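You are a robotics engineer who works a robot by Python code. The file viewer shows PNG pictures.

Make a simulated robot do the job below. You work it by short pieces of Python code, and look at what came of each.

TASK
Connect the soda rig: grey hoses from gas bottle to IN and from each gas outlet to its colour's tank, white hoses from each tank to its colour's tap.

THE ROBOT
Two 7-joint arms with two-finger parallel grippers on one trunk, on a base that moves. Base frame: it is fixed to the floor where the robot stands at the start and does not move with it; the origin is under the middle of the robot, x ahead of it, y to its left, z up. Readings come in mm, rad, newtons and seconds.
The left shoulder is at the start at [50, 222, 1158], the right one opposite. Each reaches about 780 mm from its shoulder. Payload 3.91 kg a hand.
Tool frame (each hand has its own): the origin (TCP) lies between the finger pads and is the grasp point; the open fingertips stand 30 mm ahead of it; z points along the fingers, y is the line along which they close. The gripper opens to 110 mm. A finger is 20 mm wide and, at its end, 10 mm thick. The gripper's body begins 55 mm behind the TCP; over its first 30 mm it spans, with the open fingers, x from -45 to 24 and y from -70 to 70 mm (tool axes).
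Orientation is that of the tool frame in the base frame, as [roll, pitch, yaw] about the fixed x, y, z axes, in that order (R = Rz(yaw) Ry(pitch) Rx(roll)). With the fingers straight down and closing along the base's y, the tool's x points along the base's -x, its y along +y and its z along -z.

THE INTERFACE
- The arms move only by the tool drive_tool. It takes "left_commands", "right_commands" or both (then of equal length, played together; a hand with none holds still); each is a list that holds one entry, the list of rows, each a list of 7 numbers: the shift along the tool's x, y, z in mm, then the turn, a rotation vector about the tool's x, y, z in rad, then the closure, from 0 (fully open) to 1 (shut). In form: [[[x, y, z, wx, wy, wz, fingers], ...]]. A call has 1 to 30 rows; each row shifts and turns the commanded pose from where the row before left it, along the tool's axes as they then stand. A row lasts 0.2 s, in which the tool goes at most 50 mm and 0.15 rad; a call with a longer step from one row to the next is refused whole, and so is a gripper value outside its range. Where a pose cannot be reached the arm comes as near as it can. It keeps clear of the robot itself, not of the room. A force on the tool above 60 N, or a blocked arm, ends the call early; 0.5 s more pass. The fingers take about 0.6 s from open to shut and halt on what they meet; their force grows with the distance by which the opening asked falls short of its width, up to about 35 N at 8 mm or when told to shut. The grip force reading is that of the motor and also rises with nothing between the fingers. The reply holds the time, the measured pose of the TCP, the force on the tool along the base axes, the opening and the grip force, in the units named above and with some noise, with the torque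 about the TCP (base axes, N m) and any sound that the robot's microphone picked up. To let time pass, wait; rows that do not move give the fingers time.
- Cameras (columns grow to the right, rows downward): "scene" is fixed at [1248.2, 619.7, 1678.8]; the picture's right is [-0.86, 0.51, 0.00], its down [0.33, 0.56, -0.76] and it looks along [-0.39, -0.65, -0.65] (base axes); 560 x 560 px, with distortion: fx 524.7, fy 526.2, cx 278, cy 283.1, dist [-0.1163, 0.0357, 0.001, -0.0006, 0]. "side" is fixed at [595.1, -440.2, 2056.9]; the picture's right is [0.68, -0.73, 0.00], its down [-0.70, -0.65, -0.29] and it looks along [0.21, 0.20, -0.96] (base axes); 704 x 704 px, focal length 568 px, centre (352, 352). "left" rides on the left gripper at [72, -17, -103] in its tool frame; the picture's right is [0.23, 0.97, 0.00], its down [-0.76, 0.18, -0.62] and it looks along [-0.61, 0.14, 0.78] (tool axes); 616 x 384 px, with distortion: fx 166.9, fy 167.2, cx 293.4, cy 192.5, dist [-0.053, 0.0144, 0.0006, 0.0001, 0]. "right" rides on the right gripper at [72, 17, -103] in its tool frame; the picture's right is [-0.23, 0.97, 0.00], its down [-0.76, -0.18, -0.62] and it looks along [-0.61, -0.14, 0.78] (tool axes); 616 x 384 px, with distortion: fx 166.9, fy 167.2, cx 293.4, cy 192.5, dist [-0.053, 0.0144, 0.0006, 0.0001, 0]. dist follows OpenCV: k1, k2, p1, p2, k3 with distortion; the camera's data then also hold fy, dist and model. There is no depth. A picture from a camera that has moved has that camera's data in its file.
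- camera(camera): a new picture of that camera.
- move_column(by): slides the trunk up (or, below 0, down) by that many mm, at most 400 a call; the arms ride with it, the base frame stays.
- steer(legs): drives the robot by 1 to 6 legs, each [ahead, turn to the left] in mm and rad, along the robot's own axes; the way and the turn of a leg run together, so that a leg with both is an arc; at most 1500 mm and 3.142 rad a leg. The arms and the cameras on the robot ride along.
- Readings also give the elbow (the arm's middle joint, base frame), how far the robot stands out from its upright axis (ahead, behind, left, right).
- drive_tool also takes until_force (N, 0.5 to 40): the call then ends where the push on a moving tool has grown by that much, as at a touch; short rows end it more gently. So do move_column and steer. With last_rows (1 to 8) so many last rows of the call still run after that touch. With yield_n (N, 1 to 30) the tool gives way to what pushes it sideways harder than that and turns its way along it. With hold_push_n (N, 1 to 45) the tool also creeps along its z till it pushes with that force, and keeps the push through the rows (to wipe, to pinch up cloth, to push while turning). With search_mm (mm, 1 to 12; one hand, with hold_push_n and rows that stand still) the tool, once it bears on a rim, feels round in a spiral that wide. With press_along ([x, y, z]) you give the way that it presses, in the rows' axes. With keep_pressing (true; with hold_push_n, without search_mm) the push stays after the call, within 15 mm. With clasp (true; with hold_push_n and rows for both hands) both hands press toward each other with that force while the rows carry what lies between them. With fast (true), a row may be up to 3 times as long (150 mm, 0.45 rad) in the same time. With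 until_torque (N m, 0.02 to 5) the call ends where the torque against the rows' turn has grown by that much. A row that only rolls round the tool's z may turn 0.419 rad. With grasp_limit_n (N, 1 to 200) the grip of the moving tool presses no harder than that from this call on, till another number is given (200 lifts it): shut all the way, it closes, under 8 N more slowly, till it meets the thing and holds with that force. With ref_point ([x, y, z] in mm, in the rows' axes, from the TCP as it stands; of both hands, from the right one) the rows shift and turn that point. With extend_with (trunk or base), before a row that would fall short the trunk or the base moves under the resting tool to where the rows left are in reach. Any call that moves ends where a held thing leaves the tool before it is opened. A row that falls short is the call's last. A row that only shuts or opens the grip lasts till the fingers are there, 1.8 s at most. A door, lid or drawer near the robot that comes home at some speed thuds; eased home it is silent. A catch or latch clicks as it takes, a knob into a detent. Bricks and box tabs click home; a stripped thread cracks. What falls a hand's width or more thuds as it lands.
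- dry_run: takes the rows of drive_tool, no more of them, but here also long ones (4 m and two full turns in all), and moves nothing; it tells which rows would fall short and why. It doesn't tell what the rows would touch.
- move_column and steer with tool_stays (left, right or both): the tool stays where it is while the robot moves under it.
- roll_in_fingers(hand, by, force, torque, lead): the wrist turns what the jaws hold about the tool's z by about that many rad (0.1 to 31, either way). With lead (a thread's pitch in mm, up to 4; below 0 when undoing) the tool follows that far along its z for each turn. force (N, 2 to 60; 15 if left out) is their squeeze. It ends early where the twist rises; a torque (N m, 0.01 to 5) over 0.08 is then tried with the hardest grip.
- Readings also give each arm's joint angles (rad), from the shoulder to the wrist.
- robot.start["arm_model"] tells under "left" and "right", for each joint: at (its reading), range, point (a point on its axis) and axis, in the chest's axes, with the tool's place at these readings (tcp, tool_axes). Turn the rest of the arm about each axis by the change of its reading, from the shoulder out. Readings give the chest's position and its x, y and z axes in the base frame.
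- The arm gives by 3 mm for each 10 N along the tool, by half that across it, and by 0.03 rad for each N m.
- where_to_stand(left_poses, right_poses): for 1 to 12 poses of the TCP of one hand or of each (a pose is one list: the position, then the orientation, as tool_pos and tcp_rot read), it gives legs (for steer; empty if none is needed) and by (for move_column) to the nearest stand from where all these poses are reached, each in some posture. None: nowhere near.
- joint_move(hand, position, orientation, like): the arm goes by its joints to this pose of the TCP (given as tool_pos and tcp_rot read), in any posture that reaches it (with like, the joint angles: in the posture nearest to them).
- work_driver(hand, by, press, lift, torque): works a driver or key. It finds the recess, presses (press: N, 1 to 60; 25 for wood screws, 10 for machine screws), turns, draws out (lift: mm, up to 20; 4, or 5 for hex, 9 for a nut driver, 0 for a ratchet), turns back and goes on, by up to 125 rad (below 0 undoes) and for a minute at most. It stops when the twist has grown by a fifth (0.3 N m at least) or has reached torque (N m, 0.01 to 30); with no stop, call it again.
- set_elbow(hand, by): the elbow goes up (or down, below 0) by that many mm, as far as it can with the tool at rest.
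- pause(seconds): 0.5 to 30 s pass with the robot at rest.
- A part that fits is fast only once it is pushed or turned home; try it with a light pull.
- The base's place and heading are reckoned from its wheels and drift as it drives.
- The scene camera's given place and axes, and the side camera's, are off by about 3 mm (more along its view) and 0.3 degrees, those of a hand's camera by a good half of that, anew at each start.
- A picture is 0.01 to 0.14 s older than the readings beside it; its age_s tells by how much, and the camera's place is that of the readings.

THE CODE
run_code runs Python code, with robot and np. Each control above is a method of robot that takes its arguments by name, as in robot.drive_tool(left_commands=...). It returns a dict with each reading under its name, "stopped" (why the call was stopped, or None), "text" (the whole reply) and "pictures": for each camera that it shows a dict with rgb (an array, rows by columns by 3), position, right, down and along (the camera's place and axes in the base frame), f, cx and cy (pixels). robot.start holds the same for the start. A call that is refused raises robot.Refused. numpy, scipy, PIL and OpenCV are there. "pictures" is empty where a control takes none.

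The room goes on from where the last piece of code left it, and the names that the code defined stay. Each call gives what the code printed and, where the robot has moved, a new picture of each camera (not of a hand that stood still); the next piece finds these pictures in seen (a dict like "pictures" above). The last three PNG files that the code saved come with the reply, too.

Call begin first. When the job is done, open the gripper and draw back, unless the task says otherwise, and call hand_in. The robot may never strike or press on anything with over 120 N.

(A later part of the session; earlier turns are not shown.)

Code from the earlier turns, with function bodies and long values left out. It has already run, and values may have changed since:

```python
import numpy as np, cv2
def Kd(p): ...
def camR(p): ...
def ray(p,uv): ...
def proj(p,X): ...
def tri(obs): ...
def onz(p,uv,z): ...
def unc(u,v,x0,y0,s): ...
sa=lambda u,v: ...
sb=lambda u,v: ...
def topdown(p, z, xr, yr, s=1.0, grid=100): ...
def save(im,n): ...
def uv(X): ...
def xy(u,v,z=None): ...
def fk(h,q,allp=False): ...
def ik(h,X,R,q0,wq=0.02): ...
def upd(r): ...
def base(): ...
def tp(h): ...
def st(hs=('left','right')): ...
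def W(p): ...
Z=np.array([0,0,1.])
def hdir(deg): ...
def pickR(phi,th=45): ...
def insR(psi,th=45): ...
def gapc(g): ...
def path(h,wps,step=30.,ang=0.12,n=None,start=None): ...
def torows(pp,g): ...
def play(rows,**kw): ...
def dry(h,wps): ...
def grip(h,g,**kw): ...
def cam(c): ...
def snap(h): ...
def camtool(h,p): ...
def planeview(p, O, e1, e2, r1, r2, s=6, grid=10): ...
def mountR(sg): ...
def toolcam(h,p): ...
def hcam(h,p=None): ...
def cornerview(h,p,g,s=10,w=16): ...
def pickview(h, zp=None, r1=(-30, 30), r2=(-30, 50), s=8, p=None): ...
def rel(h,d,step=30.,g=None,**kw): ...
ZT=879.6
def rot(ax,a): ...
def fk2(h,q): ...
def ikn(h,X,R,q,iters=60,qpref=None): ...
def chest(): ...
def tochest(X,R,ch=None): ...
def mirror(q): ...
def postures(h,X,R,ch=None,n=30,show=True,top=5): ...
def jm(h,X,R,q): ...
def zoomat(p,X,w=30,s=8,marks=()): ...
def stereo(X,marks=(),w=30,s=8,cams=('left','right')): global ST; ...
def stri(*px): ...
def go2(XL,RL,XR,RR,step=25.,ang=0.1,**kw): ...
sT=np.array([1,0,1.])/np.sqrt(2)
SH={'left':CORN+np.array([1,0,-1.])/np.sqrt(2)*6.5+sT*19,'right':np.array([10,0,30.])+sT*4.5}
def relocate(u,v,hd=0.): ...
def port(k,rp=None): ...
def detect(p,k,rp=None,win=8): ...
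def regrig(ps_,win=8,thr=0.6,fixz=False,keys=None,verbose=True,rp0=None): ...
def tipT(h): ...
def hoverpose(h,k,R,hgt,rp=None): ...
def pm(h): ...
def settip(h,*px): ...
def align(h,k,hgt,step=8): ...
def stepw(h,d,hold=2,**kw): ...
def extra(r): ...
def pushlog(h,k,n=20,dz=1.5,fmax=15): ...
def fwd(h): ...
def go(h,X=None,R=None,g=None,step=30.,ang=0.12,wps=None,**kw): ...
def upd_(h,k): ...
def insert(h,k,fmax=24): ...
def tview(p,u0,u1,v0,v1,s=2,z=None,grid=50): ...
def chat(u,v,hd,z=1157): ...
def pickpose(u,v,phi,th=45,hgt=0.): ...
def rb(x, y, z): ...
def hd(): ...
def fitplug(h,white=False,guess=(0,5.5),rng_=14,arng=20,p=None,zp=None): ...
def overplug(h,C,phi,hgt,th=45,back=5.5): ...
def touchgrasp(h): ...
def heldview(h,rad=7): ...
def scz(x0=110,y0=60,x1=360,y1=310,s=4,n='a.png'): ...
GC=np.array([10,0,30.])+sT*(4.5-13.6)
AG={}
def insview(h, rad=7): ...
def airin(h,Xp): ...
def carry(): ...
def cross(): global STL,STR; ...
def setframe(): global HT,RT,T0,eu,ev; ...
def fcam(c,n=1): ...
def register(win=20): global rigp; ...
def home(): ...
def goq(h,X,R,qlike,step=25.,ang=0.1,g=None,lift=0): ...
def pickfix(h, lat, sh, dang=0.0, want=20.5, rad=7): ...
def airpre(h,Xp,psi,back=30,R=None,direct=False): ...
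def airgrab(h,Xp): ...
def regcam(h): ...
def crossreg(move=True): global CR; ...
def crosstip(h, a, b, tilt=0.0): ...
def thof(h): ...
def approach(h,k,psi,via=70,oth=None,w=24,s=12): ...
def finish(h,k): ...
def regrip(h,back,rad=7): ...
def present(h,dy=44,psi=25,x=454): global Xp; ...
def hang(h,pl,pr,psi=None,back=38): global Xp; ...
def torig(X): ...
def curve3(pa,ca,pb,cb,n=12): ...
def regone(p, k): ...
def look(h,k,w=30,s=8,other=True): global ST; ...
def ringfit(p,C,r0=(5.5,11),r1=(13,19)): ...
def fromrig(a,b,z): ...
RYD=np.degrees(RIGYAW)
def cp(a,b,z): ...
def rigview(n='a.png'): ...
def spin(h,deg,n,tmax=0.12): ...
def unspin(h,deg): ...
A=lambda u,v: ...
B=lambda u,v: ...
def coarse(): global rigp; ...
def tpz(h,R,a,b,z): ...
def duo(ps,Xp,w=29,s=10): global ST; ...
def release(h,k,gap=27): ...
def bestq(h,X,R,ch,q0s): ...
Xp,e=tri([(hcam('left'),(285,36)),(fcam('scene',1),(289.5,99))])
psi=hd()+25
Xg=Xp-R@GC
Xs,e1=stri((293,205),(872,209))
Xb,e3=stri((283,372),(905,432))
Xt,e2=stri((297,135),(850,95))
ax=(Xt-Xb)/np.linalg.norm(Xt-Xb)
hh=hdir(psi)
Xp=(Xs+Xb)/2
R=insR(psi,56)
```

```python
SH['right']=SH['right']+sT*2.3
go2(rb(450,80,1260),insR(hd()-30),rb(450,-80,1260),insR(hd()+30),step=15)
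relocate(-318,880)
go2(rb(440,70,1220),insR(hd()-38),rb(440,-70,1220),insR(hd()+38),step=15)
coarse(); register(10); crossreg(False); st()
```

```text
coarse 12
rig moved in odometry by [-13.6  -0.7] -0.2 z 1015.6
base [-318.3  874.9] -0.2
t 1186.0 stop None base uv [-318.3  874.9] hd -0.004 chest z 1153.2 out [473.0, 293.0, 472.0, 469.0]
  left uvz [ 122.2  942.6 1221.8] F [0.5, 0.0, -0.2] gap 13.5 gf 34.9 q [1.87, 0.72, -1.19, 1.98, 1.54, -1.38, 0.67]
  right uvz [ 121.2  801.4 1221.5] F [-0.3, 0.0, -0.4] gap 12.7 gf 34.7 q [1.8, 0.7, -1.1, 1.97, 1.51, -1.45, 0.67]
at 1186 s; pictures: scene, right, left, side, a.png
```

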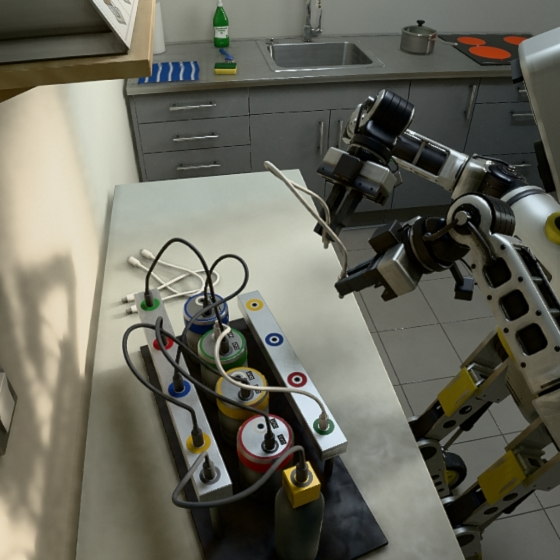

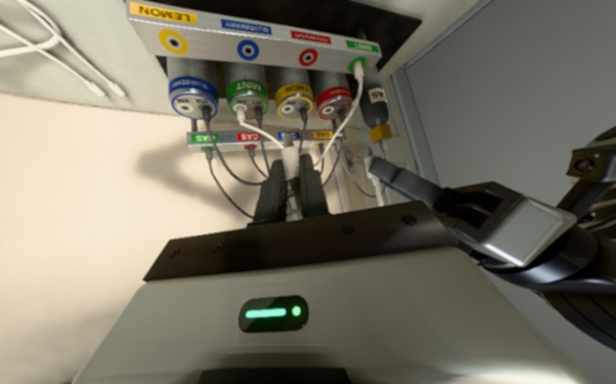

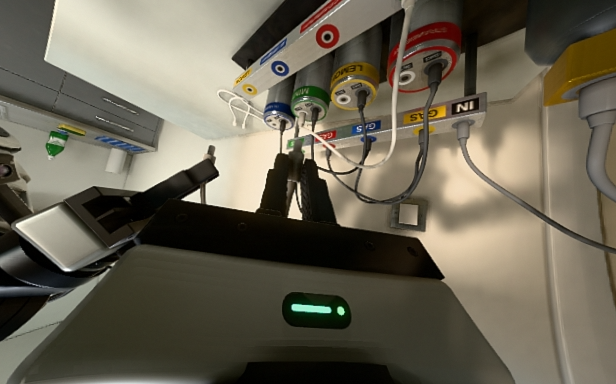

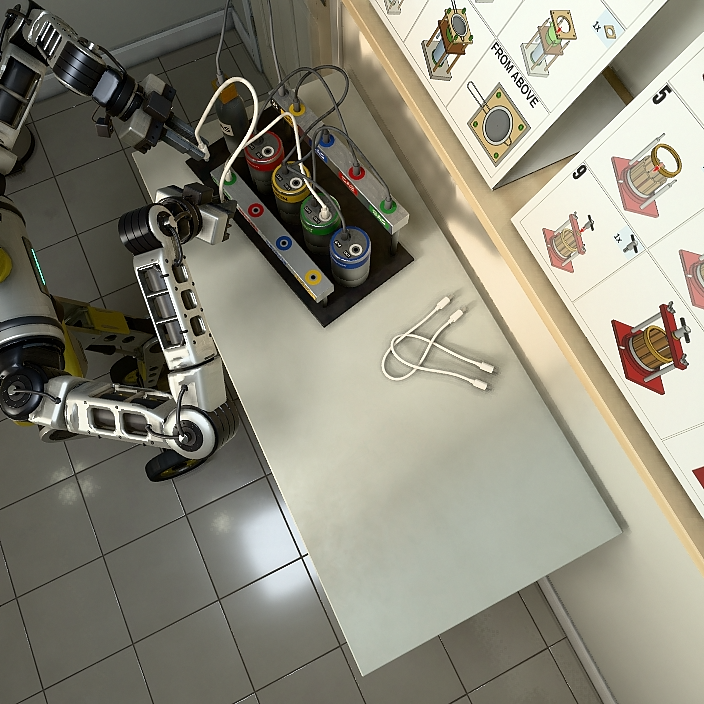

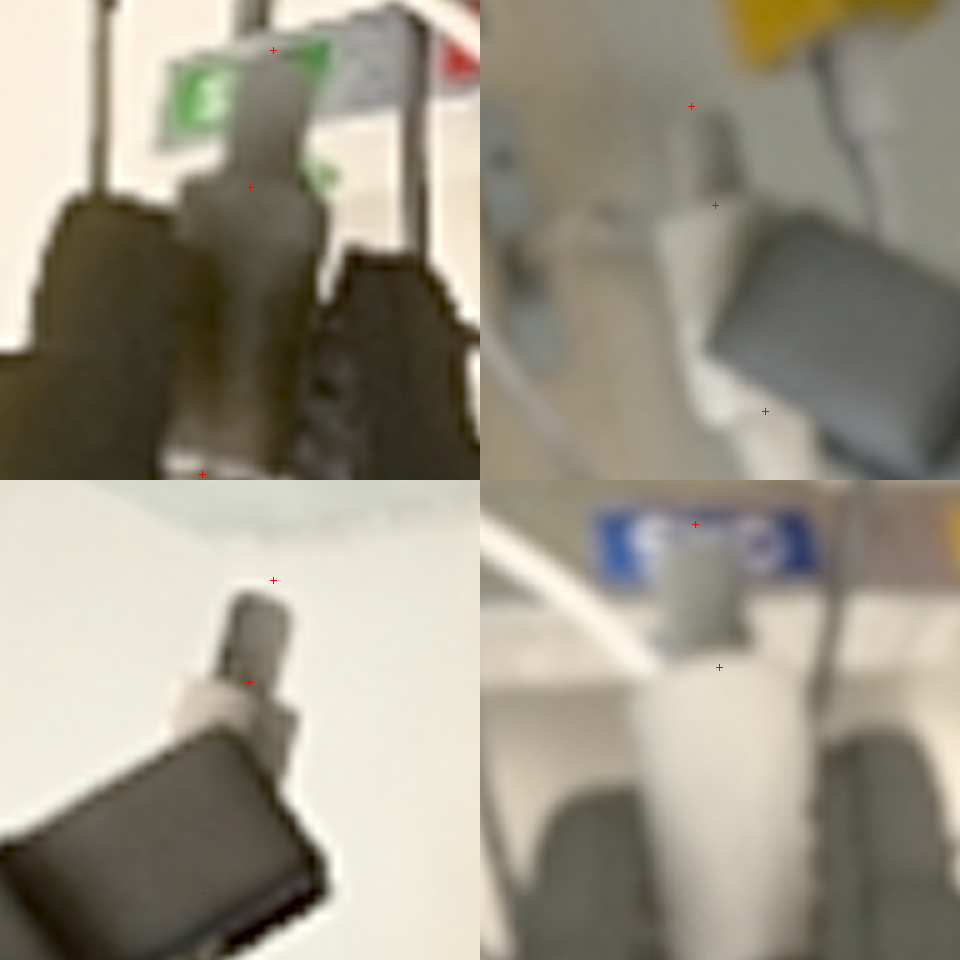

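```python
crosstip('left',(277,56),(697,107),0); crosstip('right',(265,590),(699,536),0)
pl=hcam('left'); pr=hcam('right'); ps=fcam('scene',2)
cl=[(304,128),(320,141),(340,155),(360,165),(378,165),(390,150),(394,110),(397,70),(403,35),(407,12)]
cb=(np.array([(308,410),(335,420),(355,435),(325,465),(305,520),(318,590),(370,645),(450,672),(560,678),(660,688),(715,720),(735,770)])+.5)/4-.5+[140,220]
_=curve3(pl,cl,ps,cb,12)
a=cv2.resize(pl['rgb'][0:220,230:470],None,fx=3,fy=3,interpolation=cv2.INTER_CUBIC); b=cv2.resize(pr['rgb'][0:220,150:390],None,fx=3,fy=3,interpolation=cv2.INTER_CUBIC)
save(np.hstack([a,b]),'a.png')
```

```text
left tip shift: along -0.5 lateral 0.4 depth 0.6 [0.3 0.3]
right tip shift: along -1.6 lateral 0.3 depth 0.6 [0. 0.]
  ab z [  -4.8  -50.7 1059.2] e 0.1
  ab z [  -0.7   -3.2 1098. ] e 0.1
  ab z [  16.    30.5 1122. ] e 0.1
  ab z [  35.8   62.1 1137.7] e 0.0
  ab z [  44.1   96.8 1135.1] e 0.0
  ab z [  24.9  116.8 1110.4] e 0.2
  ab z [  -7.9  124.8 1092.3] e 0.1
  ab z [ -42.3  130.9 1081.7] e 0.1
  ab z [ -66.5  136.8 1071.5] e 0.0
  ab z [ -81.9  142.1 1058.8] e 0.1
  ab z [ -91.1  146.2 1043.6] e 0.1
  ab z [ -95.5  149.1 1023.6] e 0.0
at 1186 s; pictures: a.png
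```

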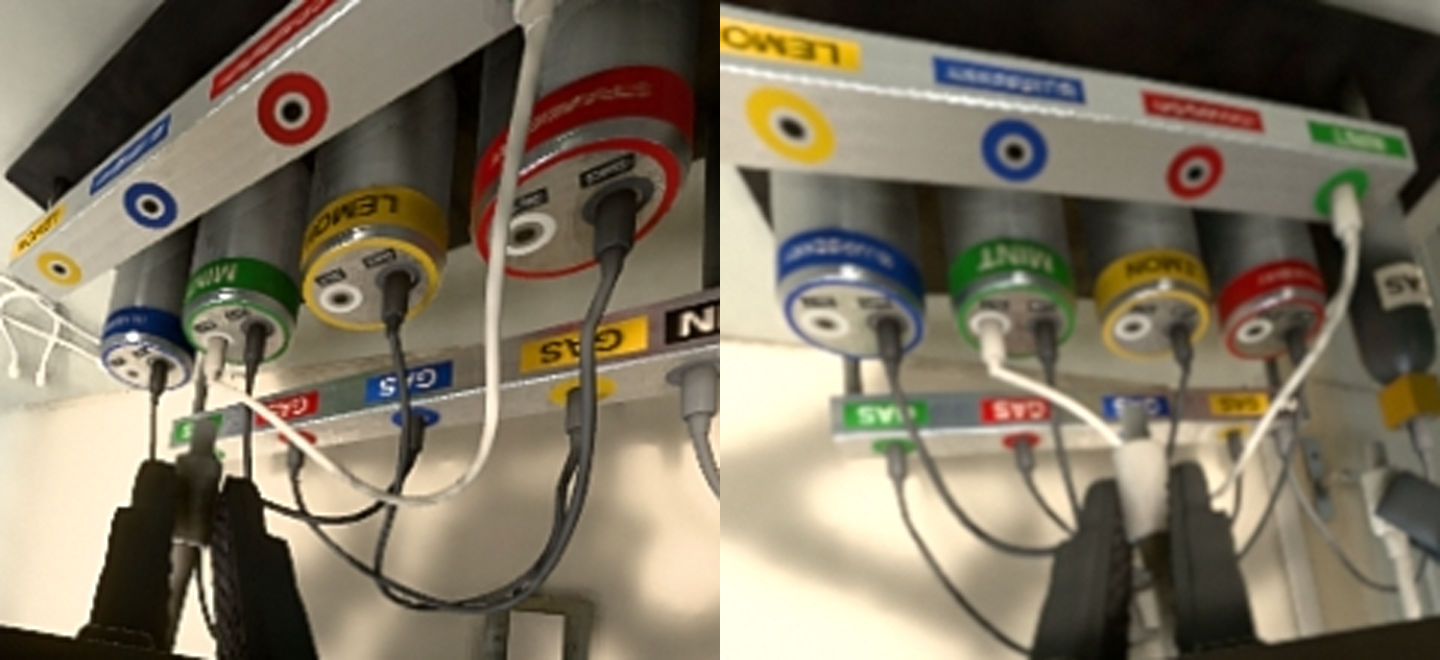

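```python
RR=insR(RYD+20,thof('right')); XR=tpz('right',RR,-120,-150,1110)
psi=RYD-3; R=insR(psi,thof('left')); X=hoverpose('left','Yo',R,12)
go2(X+Z*70-hdir(psi)*110,R,XR+Z*40,RR,step=15)
go2(X+Z*22-hdir(psi)*70,R,XR,RR,step=12)
go('left',X+Z*18,R,step=10); look('left','Yo',other=False); align('left','Yo',8)
save(look('left','Yo',w=24,s=12),'a.png'); st()
scz(140,180,400,440,3,'b.png')
```

```text
tip-port fwd -0.5 left -2.3 up 30.8  rig [ 302.4  889.2 1016.3] ['Ro', 'Yo', 'Bo']
tip-port fwd 1.2 left -0.5 up 8.2  rig [ 301.7  888.2 1014.7] ['Ro', 'Yo', 'Bo']
   other [ 302.1  887.8 1016.7] ['tR', 'tB', 'tY', 'Yo', 'Bo']
t 1193.1 stop None base uv [-318.3  874.9] hd -0.004 chest z 1157.5 out [623.0, 293.0, 340.0, 515.0]
  left uvz [ 274.8  915.3 1069. ] F [0.0, 0.3, 0.4] gap 13.5 gf 34.6 q [1.72, 0.27, -1.62, 1.48, 0.94, -1.43, 1.44]
  right uvz [ 206.6  707.8 1158.2] F [0.4, 0.5, -0.4] gap 12.7 gf 35.0 q [1.59, 0.9, -1.14, 1.84, 1.42, -1.26, 0.38]
at 1193 s; pictures: scene, right, left, side, a.png, b.png
```

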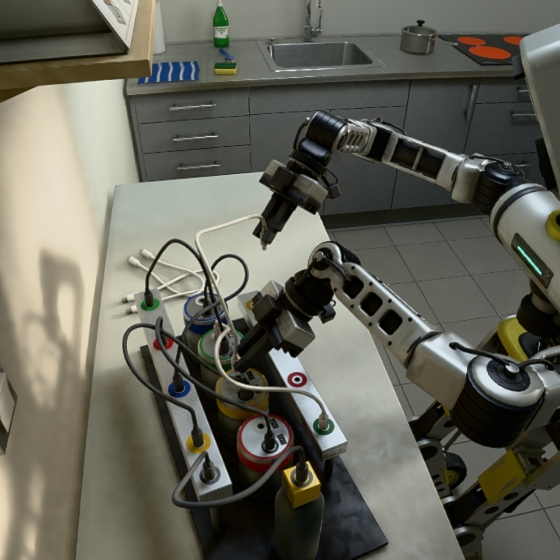

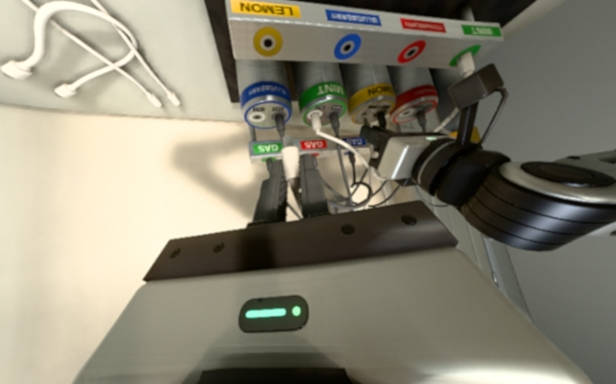

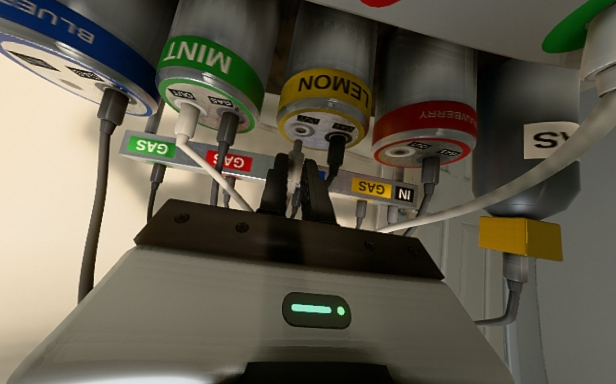

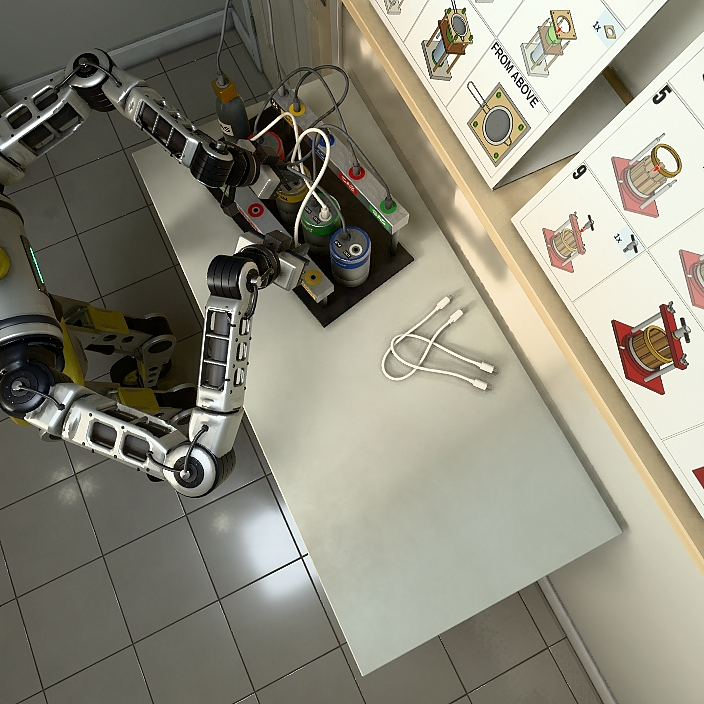

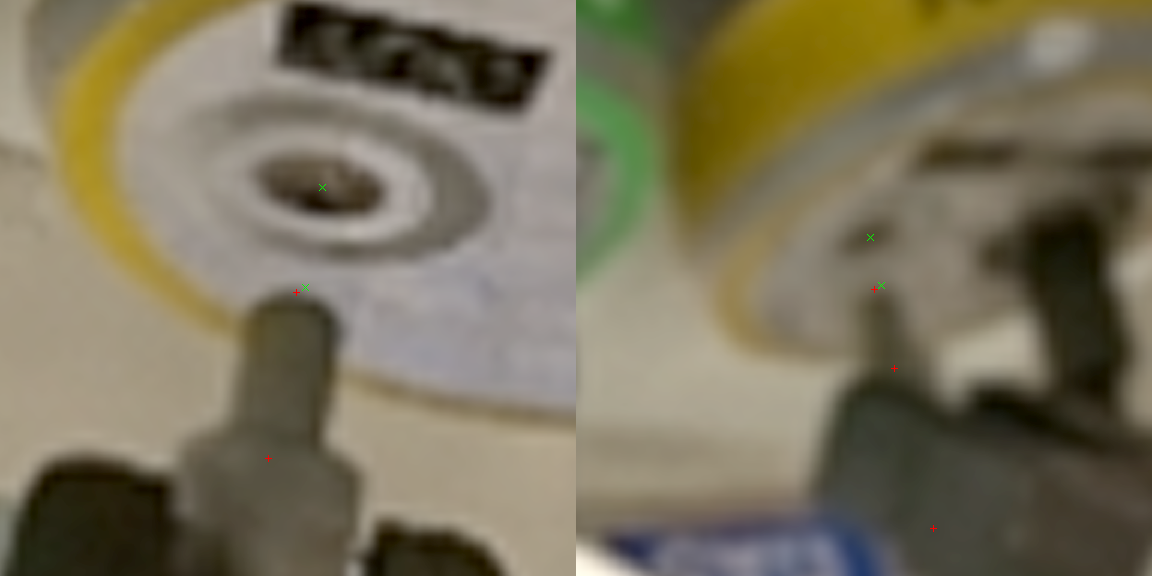

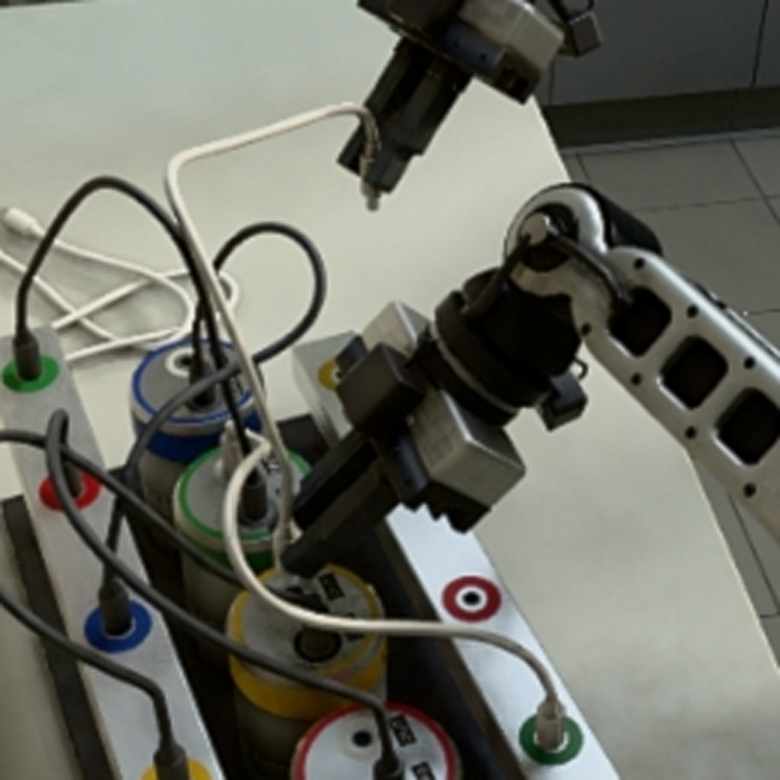

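```python
ok=finish('left','Yo'); print(ok)
if ok:
    rel('left',-fwd('left')*60+Z*45,step=12)
    go('left',W([140,900,1180]),insR(hd()-35),step=15)
st(); scz(140,180,400,440,3,'b.png')
```

```text
tip-port fwd -0.1 left 0.2 up 4.7  rig [ 301.4  888.6 1015.9] ['Ro', 'Yo', 'Bo']
1:-0 1:-1 -2:-1 -4:-0 -3:0 -4:3 -5:4 -6:4 -8:5 -8:6 -9:6 -9:9 -10:10 -11:12 -12:13 -15:10['heard: snap'] -15:12 -15:15
pull -15:8 -15:6 -15:2 -15:0 -15:-2 -15:-5 HOLDS
F [-0.1, 0.5, -0.3]
True
t 1218.4 stop None base uv [-318.3  874.9] hd -0.004 chest z 1157.5 out [557.0, 293.0, 439.0, 514.0]
  left uvz [ 141.2  899.5 1181. ] F [0.9, 0.1, 0.0] gap 27.5 gf 0.1 q [1.83, 0.6, -1.32, 1.96, 1.37, -1.3, 0.83]
  right uvz [ 208.4  707.1 1158.6] F [-0.1, 0.1, 0.0] gap 12.7 gf 35.2 q [1.59, 0.9, -1.14, 1.84, 1.42, -1.26, 0.38]
at 1218 s; pictures: scene, left, side, b.png
```

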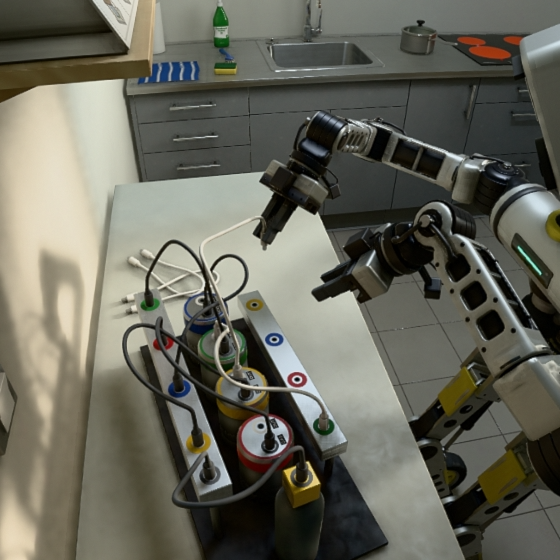

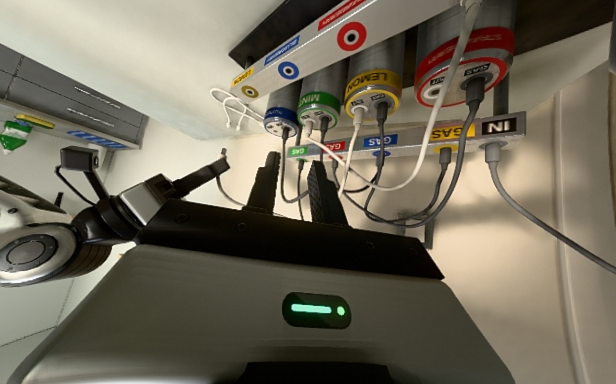

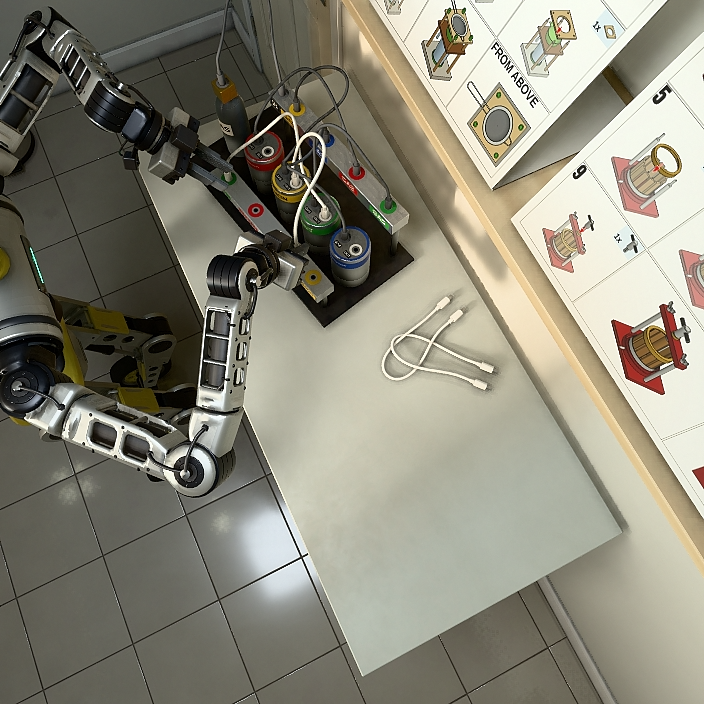

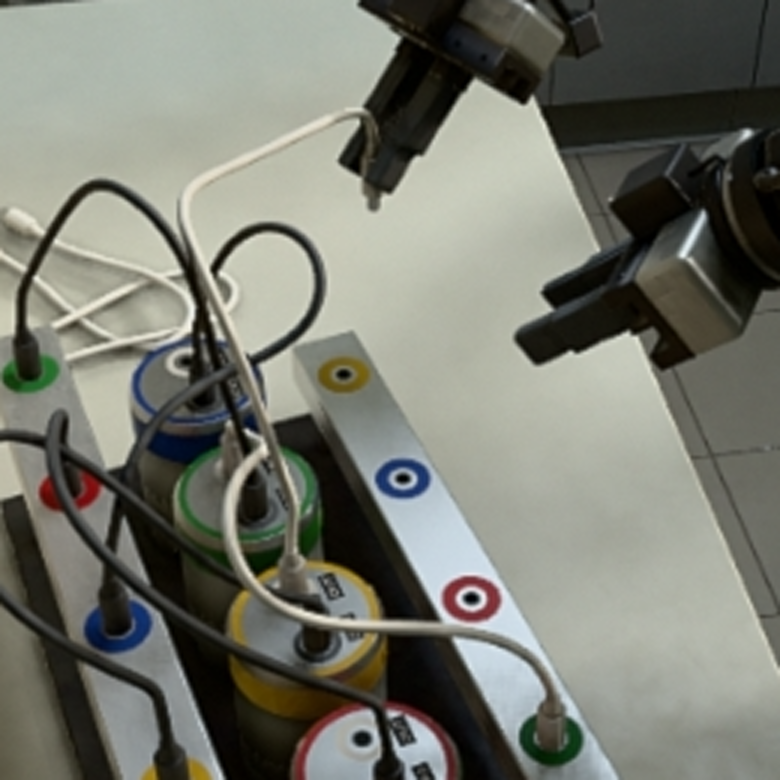

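```python
approach('right','tY',RYD+15,via=60)
scz(140,180,400,440,3,'b.png')
```

```text
tip-port fwd -0.8 left -0.1 up 29.4  rig [ 303.   887.5 1015.9] ['tR', 'tB', 'tY']
tip-port fwd 0.4 left -0.5 up 9.6  rig [ 302.3  887.3 1015.1] ['tB', 'tY']
   other [ 301.9  886.6 1015.6] ['tR', 'tB', 'tY', 'Ro', 'Bo']
t 1221.4 stop None base uv [-318.3  874.9] hd -0.004 chest z 1157.5 out [579.0, 293.0, 438.0, 512.0]
  left uvz [ 141.4  899.2 1181.1] F [-0.8, 0.2, -0.2] gap 27.5 gf 0.0 q [1.84, 0.6, -1.32, 1.96, 1.37, -1.3, 0.83]
  right uvz [ 229.   712.5 1041.7] F [1.0, 0.7, -0.9] gap 12.7 gf 35.2 q [1.38, 0.9, -1.27, 1.88, 1.12, -1.05, 0.55]
at 1221 s; pictures: scene, right, side, a.png, b.png
```

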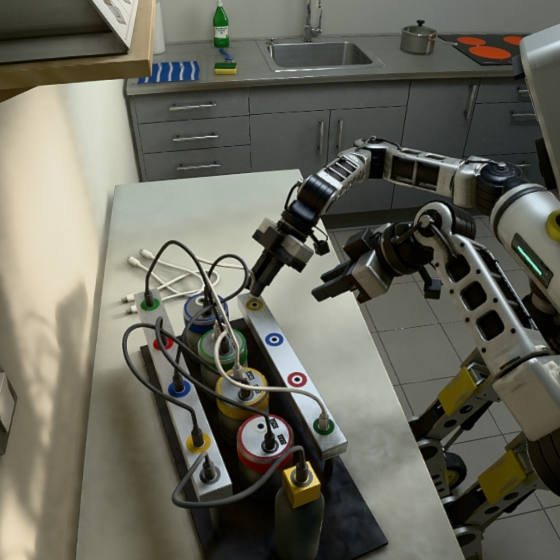

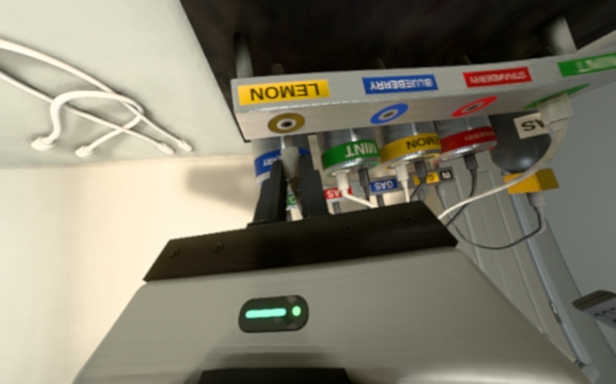

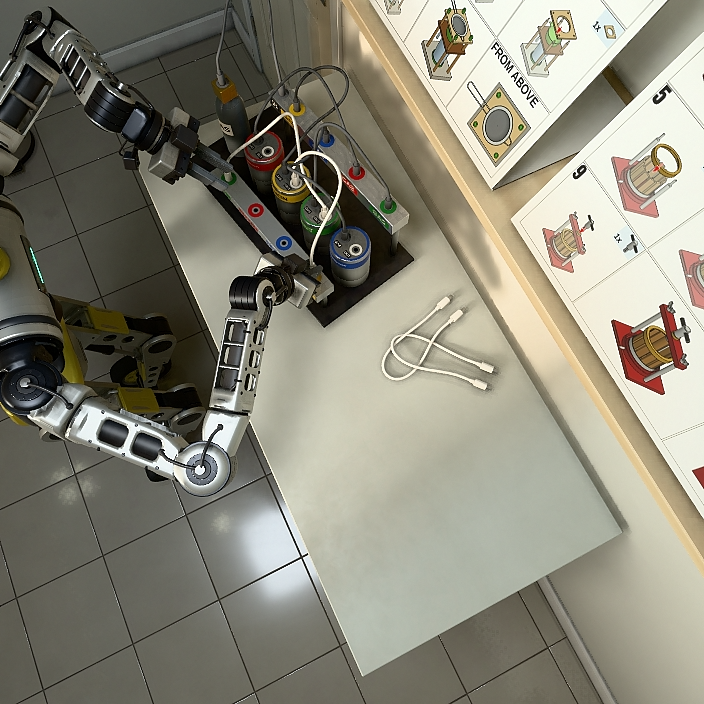

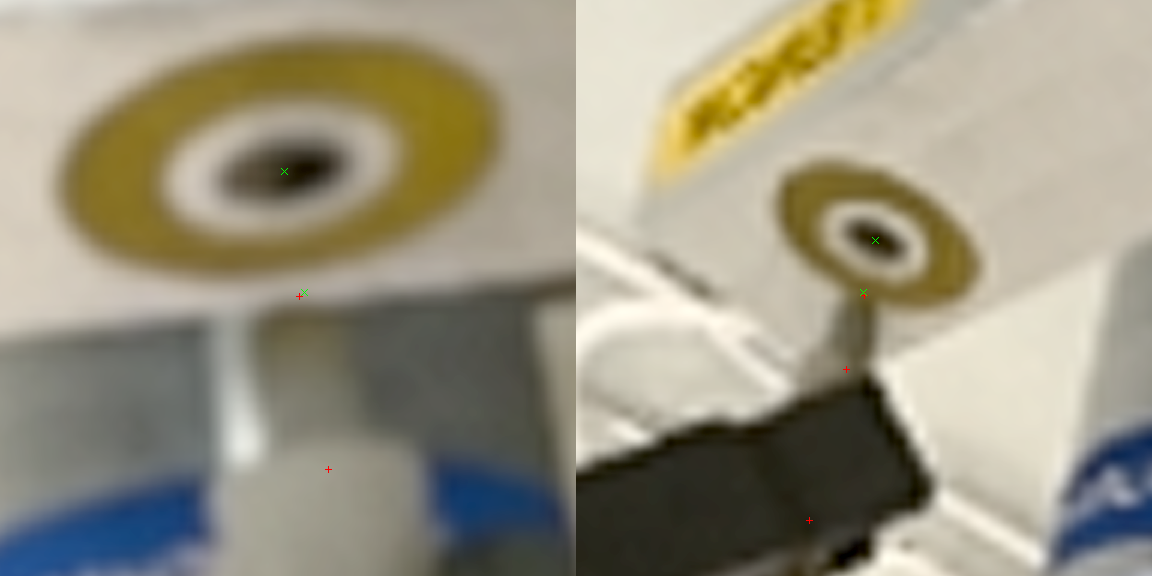

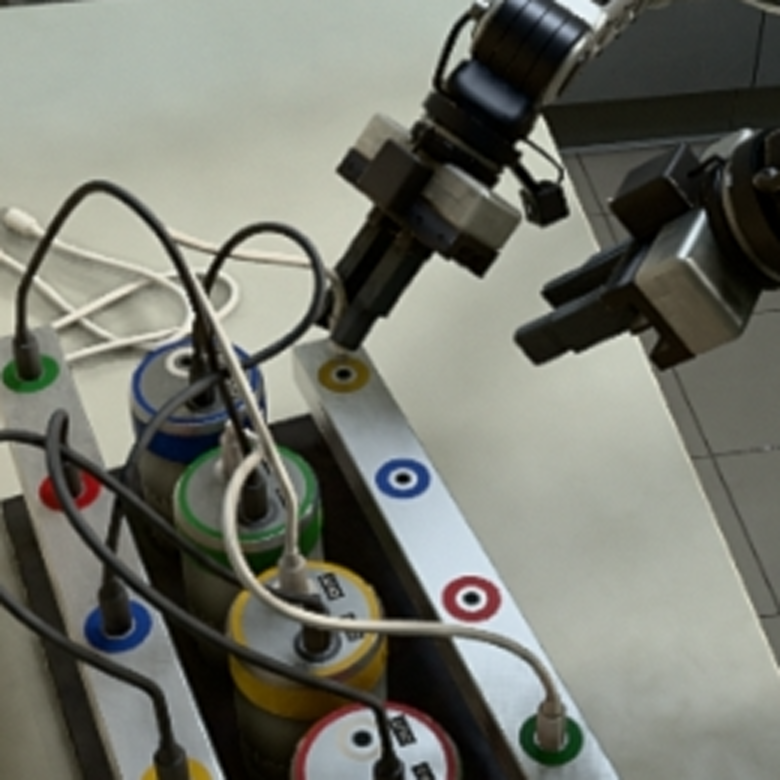

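```python
ok=finish('right','tY'); print(ok)
if ok:
    rel('right',-fwd('right')*30+Z*90,step=15)
    go2(rb(420,130,1250),insR(hd()-15),rb(440,-170,1230),insR(hd()+20),step=20)
st(); save(rigview(),'a.png'); scz(140,220,400,480,4,'b.png')
```

```text
tip-port fwd 0.6 left -0.1 up 3.3  rig [ 301.4  887.9 1016.1] ['tB', 'tY']
1:-0 1:-1 -1:-1 -3:1 -4:2 -4:1 -6:5 -6:6 -7:4 -8:7 -10:7 -10:9 -10:10 -10:11 -11:14 -12:10['heard: snap'] -14:12 -14:14 -14:15
pull -14:11 -14:4 -14:2 -14:1 -14:-0 -14:-4 -14:-5 HOLDS
F [0.8, -0.2, 0.6]
True
t 1248.3 stop None base uv [-318.3  874.9] hd -0.004 chest z 1159.7 out [474.0, 293.0, 488.0, 519.0]
  left uvz [ 100.3 1002.2 1251.4] F [0.8, 0.3, 0.5] gap 27.5 gf 0.0 q [2.02, 0.79, -1.22, 2.07, 1.5, -1.61, 1.03]
  right uvz [ 121.7  701.5 1229.6] F [1.0, -0.6, 0.3] gap 26.9 gf 0.1 q [1.78, 0.92, -1.03, 2.06, 1.46, -1.59, 0.79]
at 1248 s; pictures: scene, right, left, side, a.png, b.png
```

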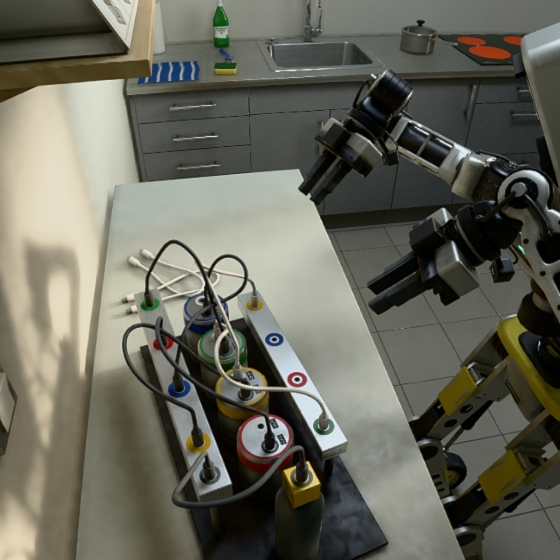

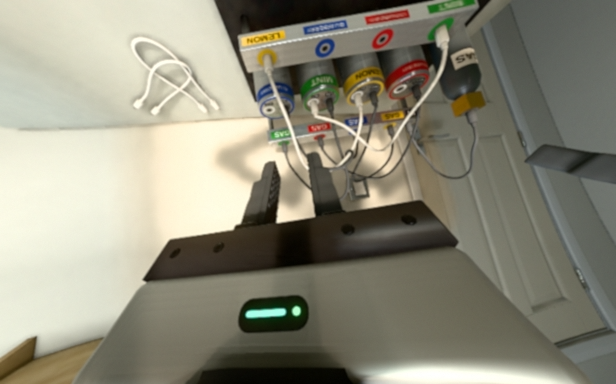

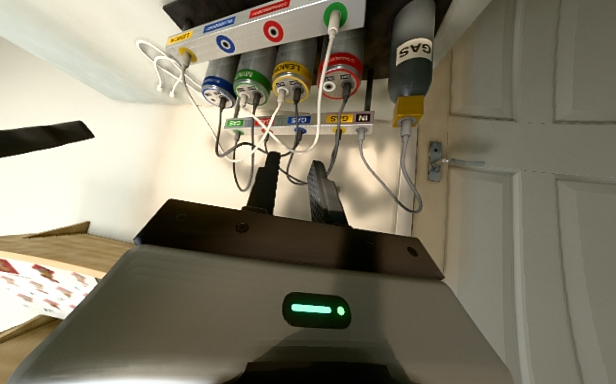

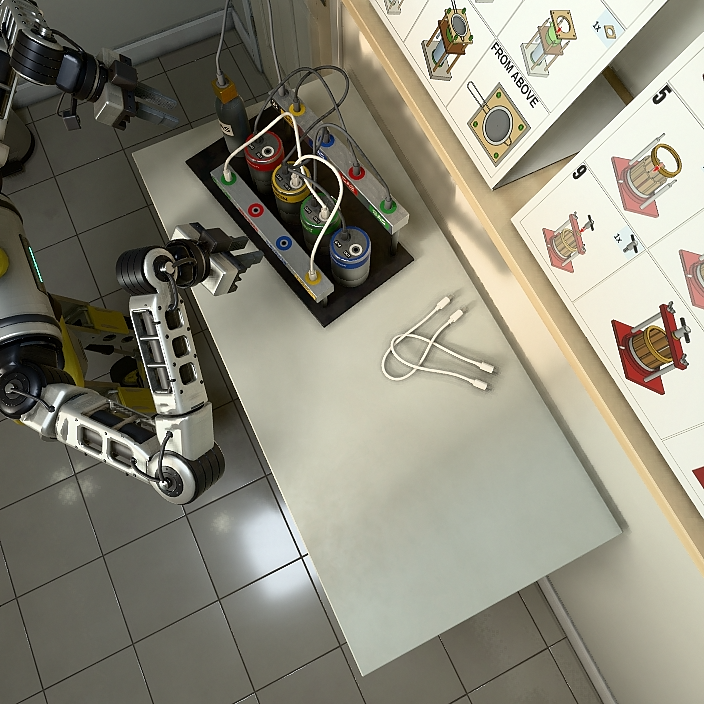

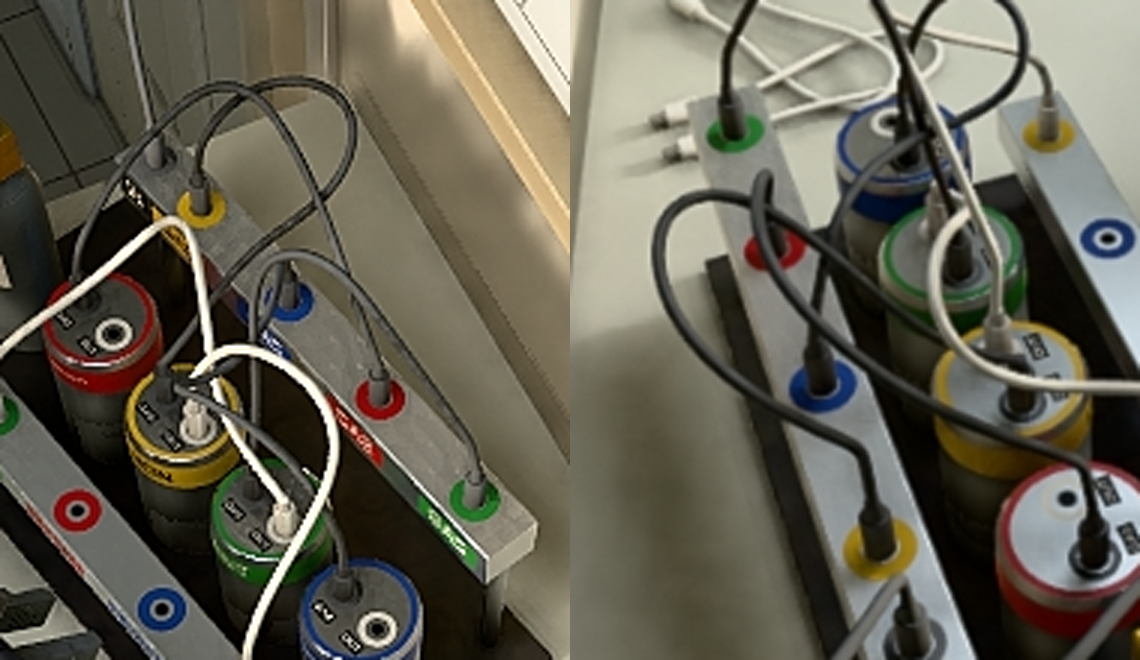

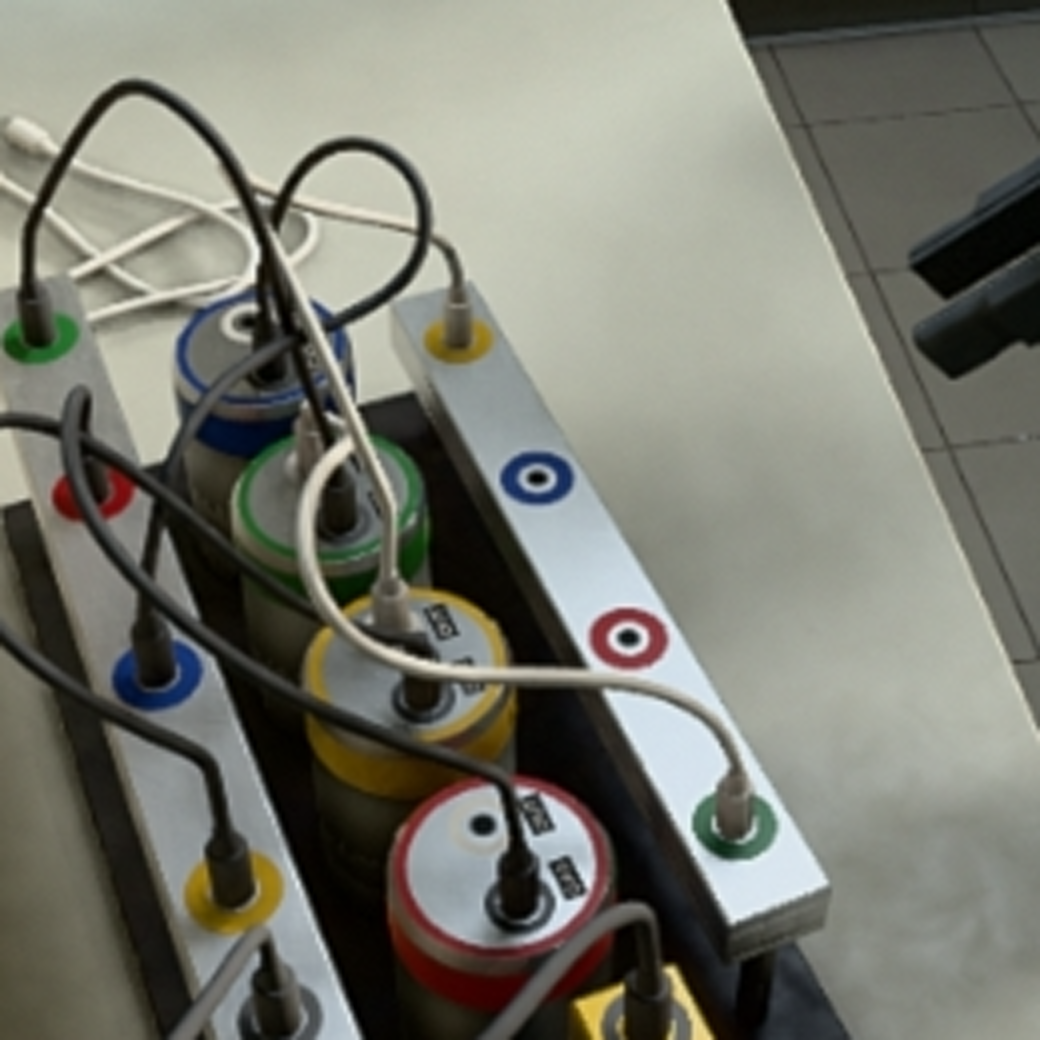

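```python
save(tview(fcam('side',4),280,540,350,620,4),'a.png')
for name,(u,v,phi) in {'W4near':(468,385,-55)}.items():
    X,R=pickpose(u,v,phi,hgt=5)
    for h,cands in (('left',[(250,-15),(250,-35),(350,-35),(350,-55),(450,-55)]),('right',[(500,0),(600,0),(600,20),(500,20),(700,20)])):
        for bv,hh in cands:
            ch=chat(-315,bv,hh)
            o=postures(h,X,R,ch,n=8,show=False)
            if o:
                q=o[0][2]; print(name,h,bv,hh,'marg %.2f'%o[0][1],np.round(q,2).tolist(),'elbow',uv(o[0][3]))
            else: print(name,h,bv,hh,'none')
```

```text
W4near left 250 -15 none
W4near left 250 -35 marg 0.83 [0.86, 1.15, -0.79, 0.87, -1.22, 0.94, -0.97] elbow [  96.7  557.7 1079.6]
W4near left 350 -35 marg 0.93 [1.02, 1.04, -1.01, 0.96, -1.35, 0.81, -0.7] elbow [ 115.5  622.9 1079.7]
W4near left 350 -55 marg 0.87 [0.35, 1.7, -0.95, 1.23, -0.39, 0.49, -1.15] elbow [ 141.3  604.  1181. ]
W4near left 450 -55 marg 0.81 [1.38, 1.49, -1.75, 1.26, -1.07, 0.48, -0.53] elbow [ 161.1  672.1 1145.5]
W4near right 500 0 none
W4near right 600 0 none
W4near right 600 20 none
W4near right 500 20 none
W4near right 700 20 marg 0.36 [1.18, 0.42, -0.42, 0.39, -0.18, -1.21, -1.93] elbow [  92.8  489.9 1070.1]
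at 1248 s; pictures: a.png
```

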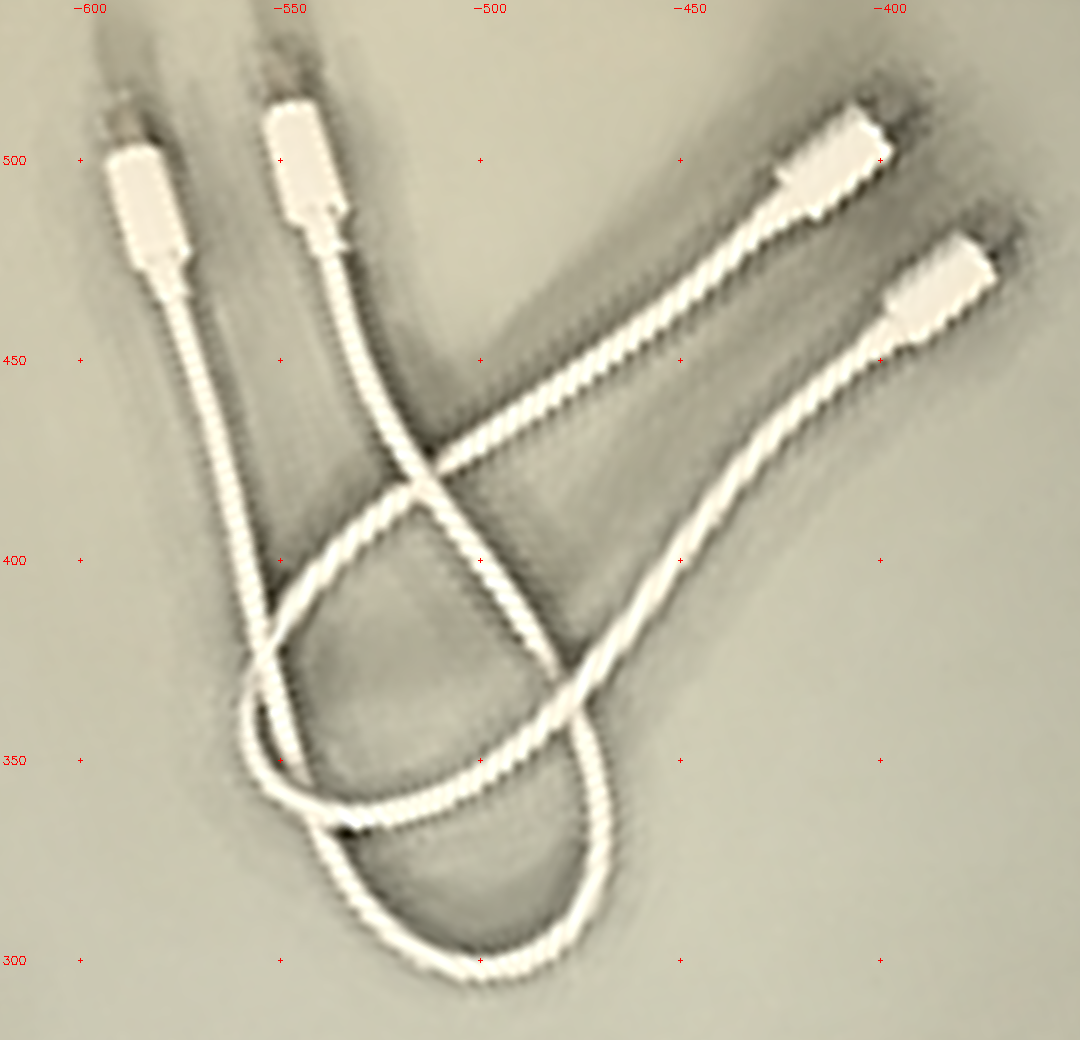

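```python
go2(rb(440,140,1270),insR(hd()-15),rb(440,-150,1270),insR(hd()+15),step=20)
relocate(-320,310,np.radians(-38)); st()
X,R=pickpose(468,385,-55,hgt=25)
goq('left',X+Z*130-hdir(-55)*0,R,[1.1,1.0,-1.0,0.95,1.8,-1.0,2.2],g=gapc(34),step=20,ang=0.08); st(['left'])
go('left',X,R,step=20); st(['left'])
save(pickview('left',zp=ZT+7,r1=(-50,50),r2=(-35,60),s=6),'a.png')
```

```text
t 1258.7 stop None base uv [-319.6  310.1] hd -0.662 chest z 1159.2 out [475.0, 293.0, 484.0, 488.0]
  left uvz [ 115.3  145.6 1268.9] F [0.2, 0.2, 0.2] gap 27.5 gf 0.0 q [2.03, 0.78, -1.21, 1.95, 1.49, -1.62, 0.94]
  right uvz [ -65.8  -82.1 1271.1] F [0.1, -0.1, -0.1] gap 26.9 gf 0.1 q [1.92, 0.78, -1.06, 1.95, 1.46, -1.7, 0.9]
t 1267.6 stop None base uv [-319.6  310.1] hd -0.662 chest z 1162.3 out [588.0, 293.0, 639.0, 489.0]
  left uvz [ 455.2  397.5 1062.5] F [0.0, 0.5, -0.6] gap 34.3 gf 0.1 q [1.4, 1.28, -1.2, 1.06, 1.85, -1.07, 2.53]
t 1269.5 stop None base uv [-319.6  310.1] hd -0.662 chest z 1164.6 out [586.0, 293.0, 647.0, 489.0]
  left uvz [457.9 404.5 933.3] F [0.5, 0.4, 0.1] gap 34.3 gf 0.0 q [1.1, 1.24, -1.23, 0.98, 2.08, -0.79, 2.29]
at 1269 s; pictures: scene, right, left, side, a.png
```

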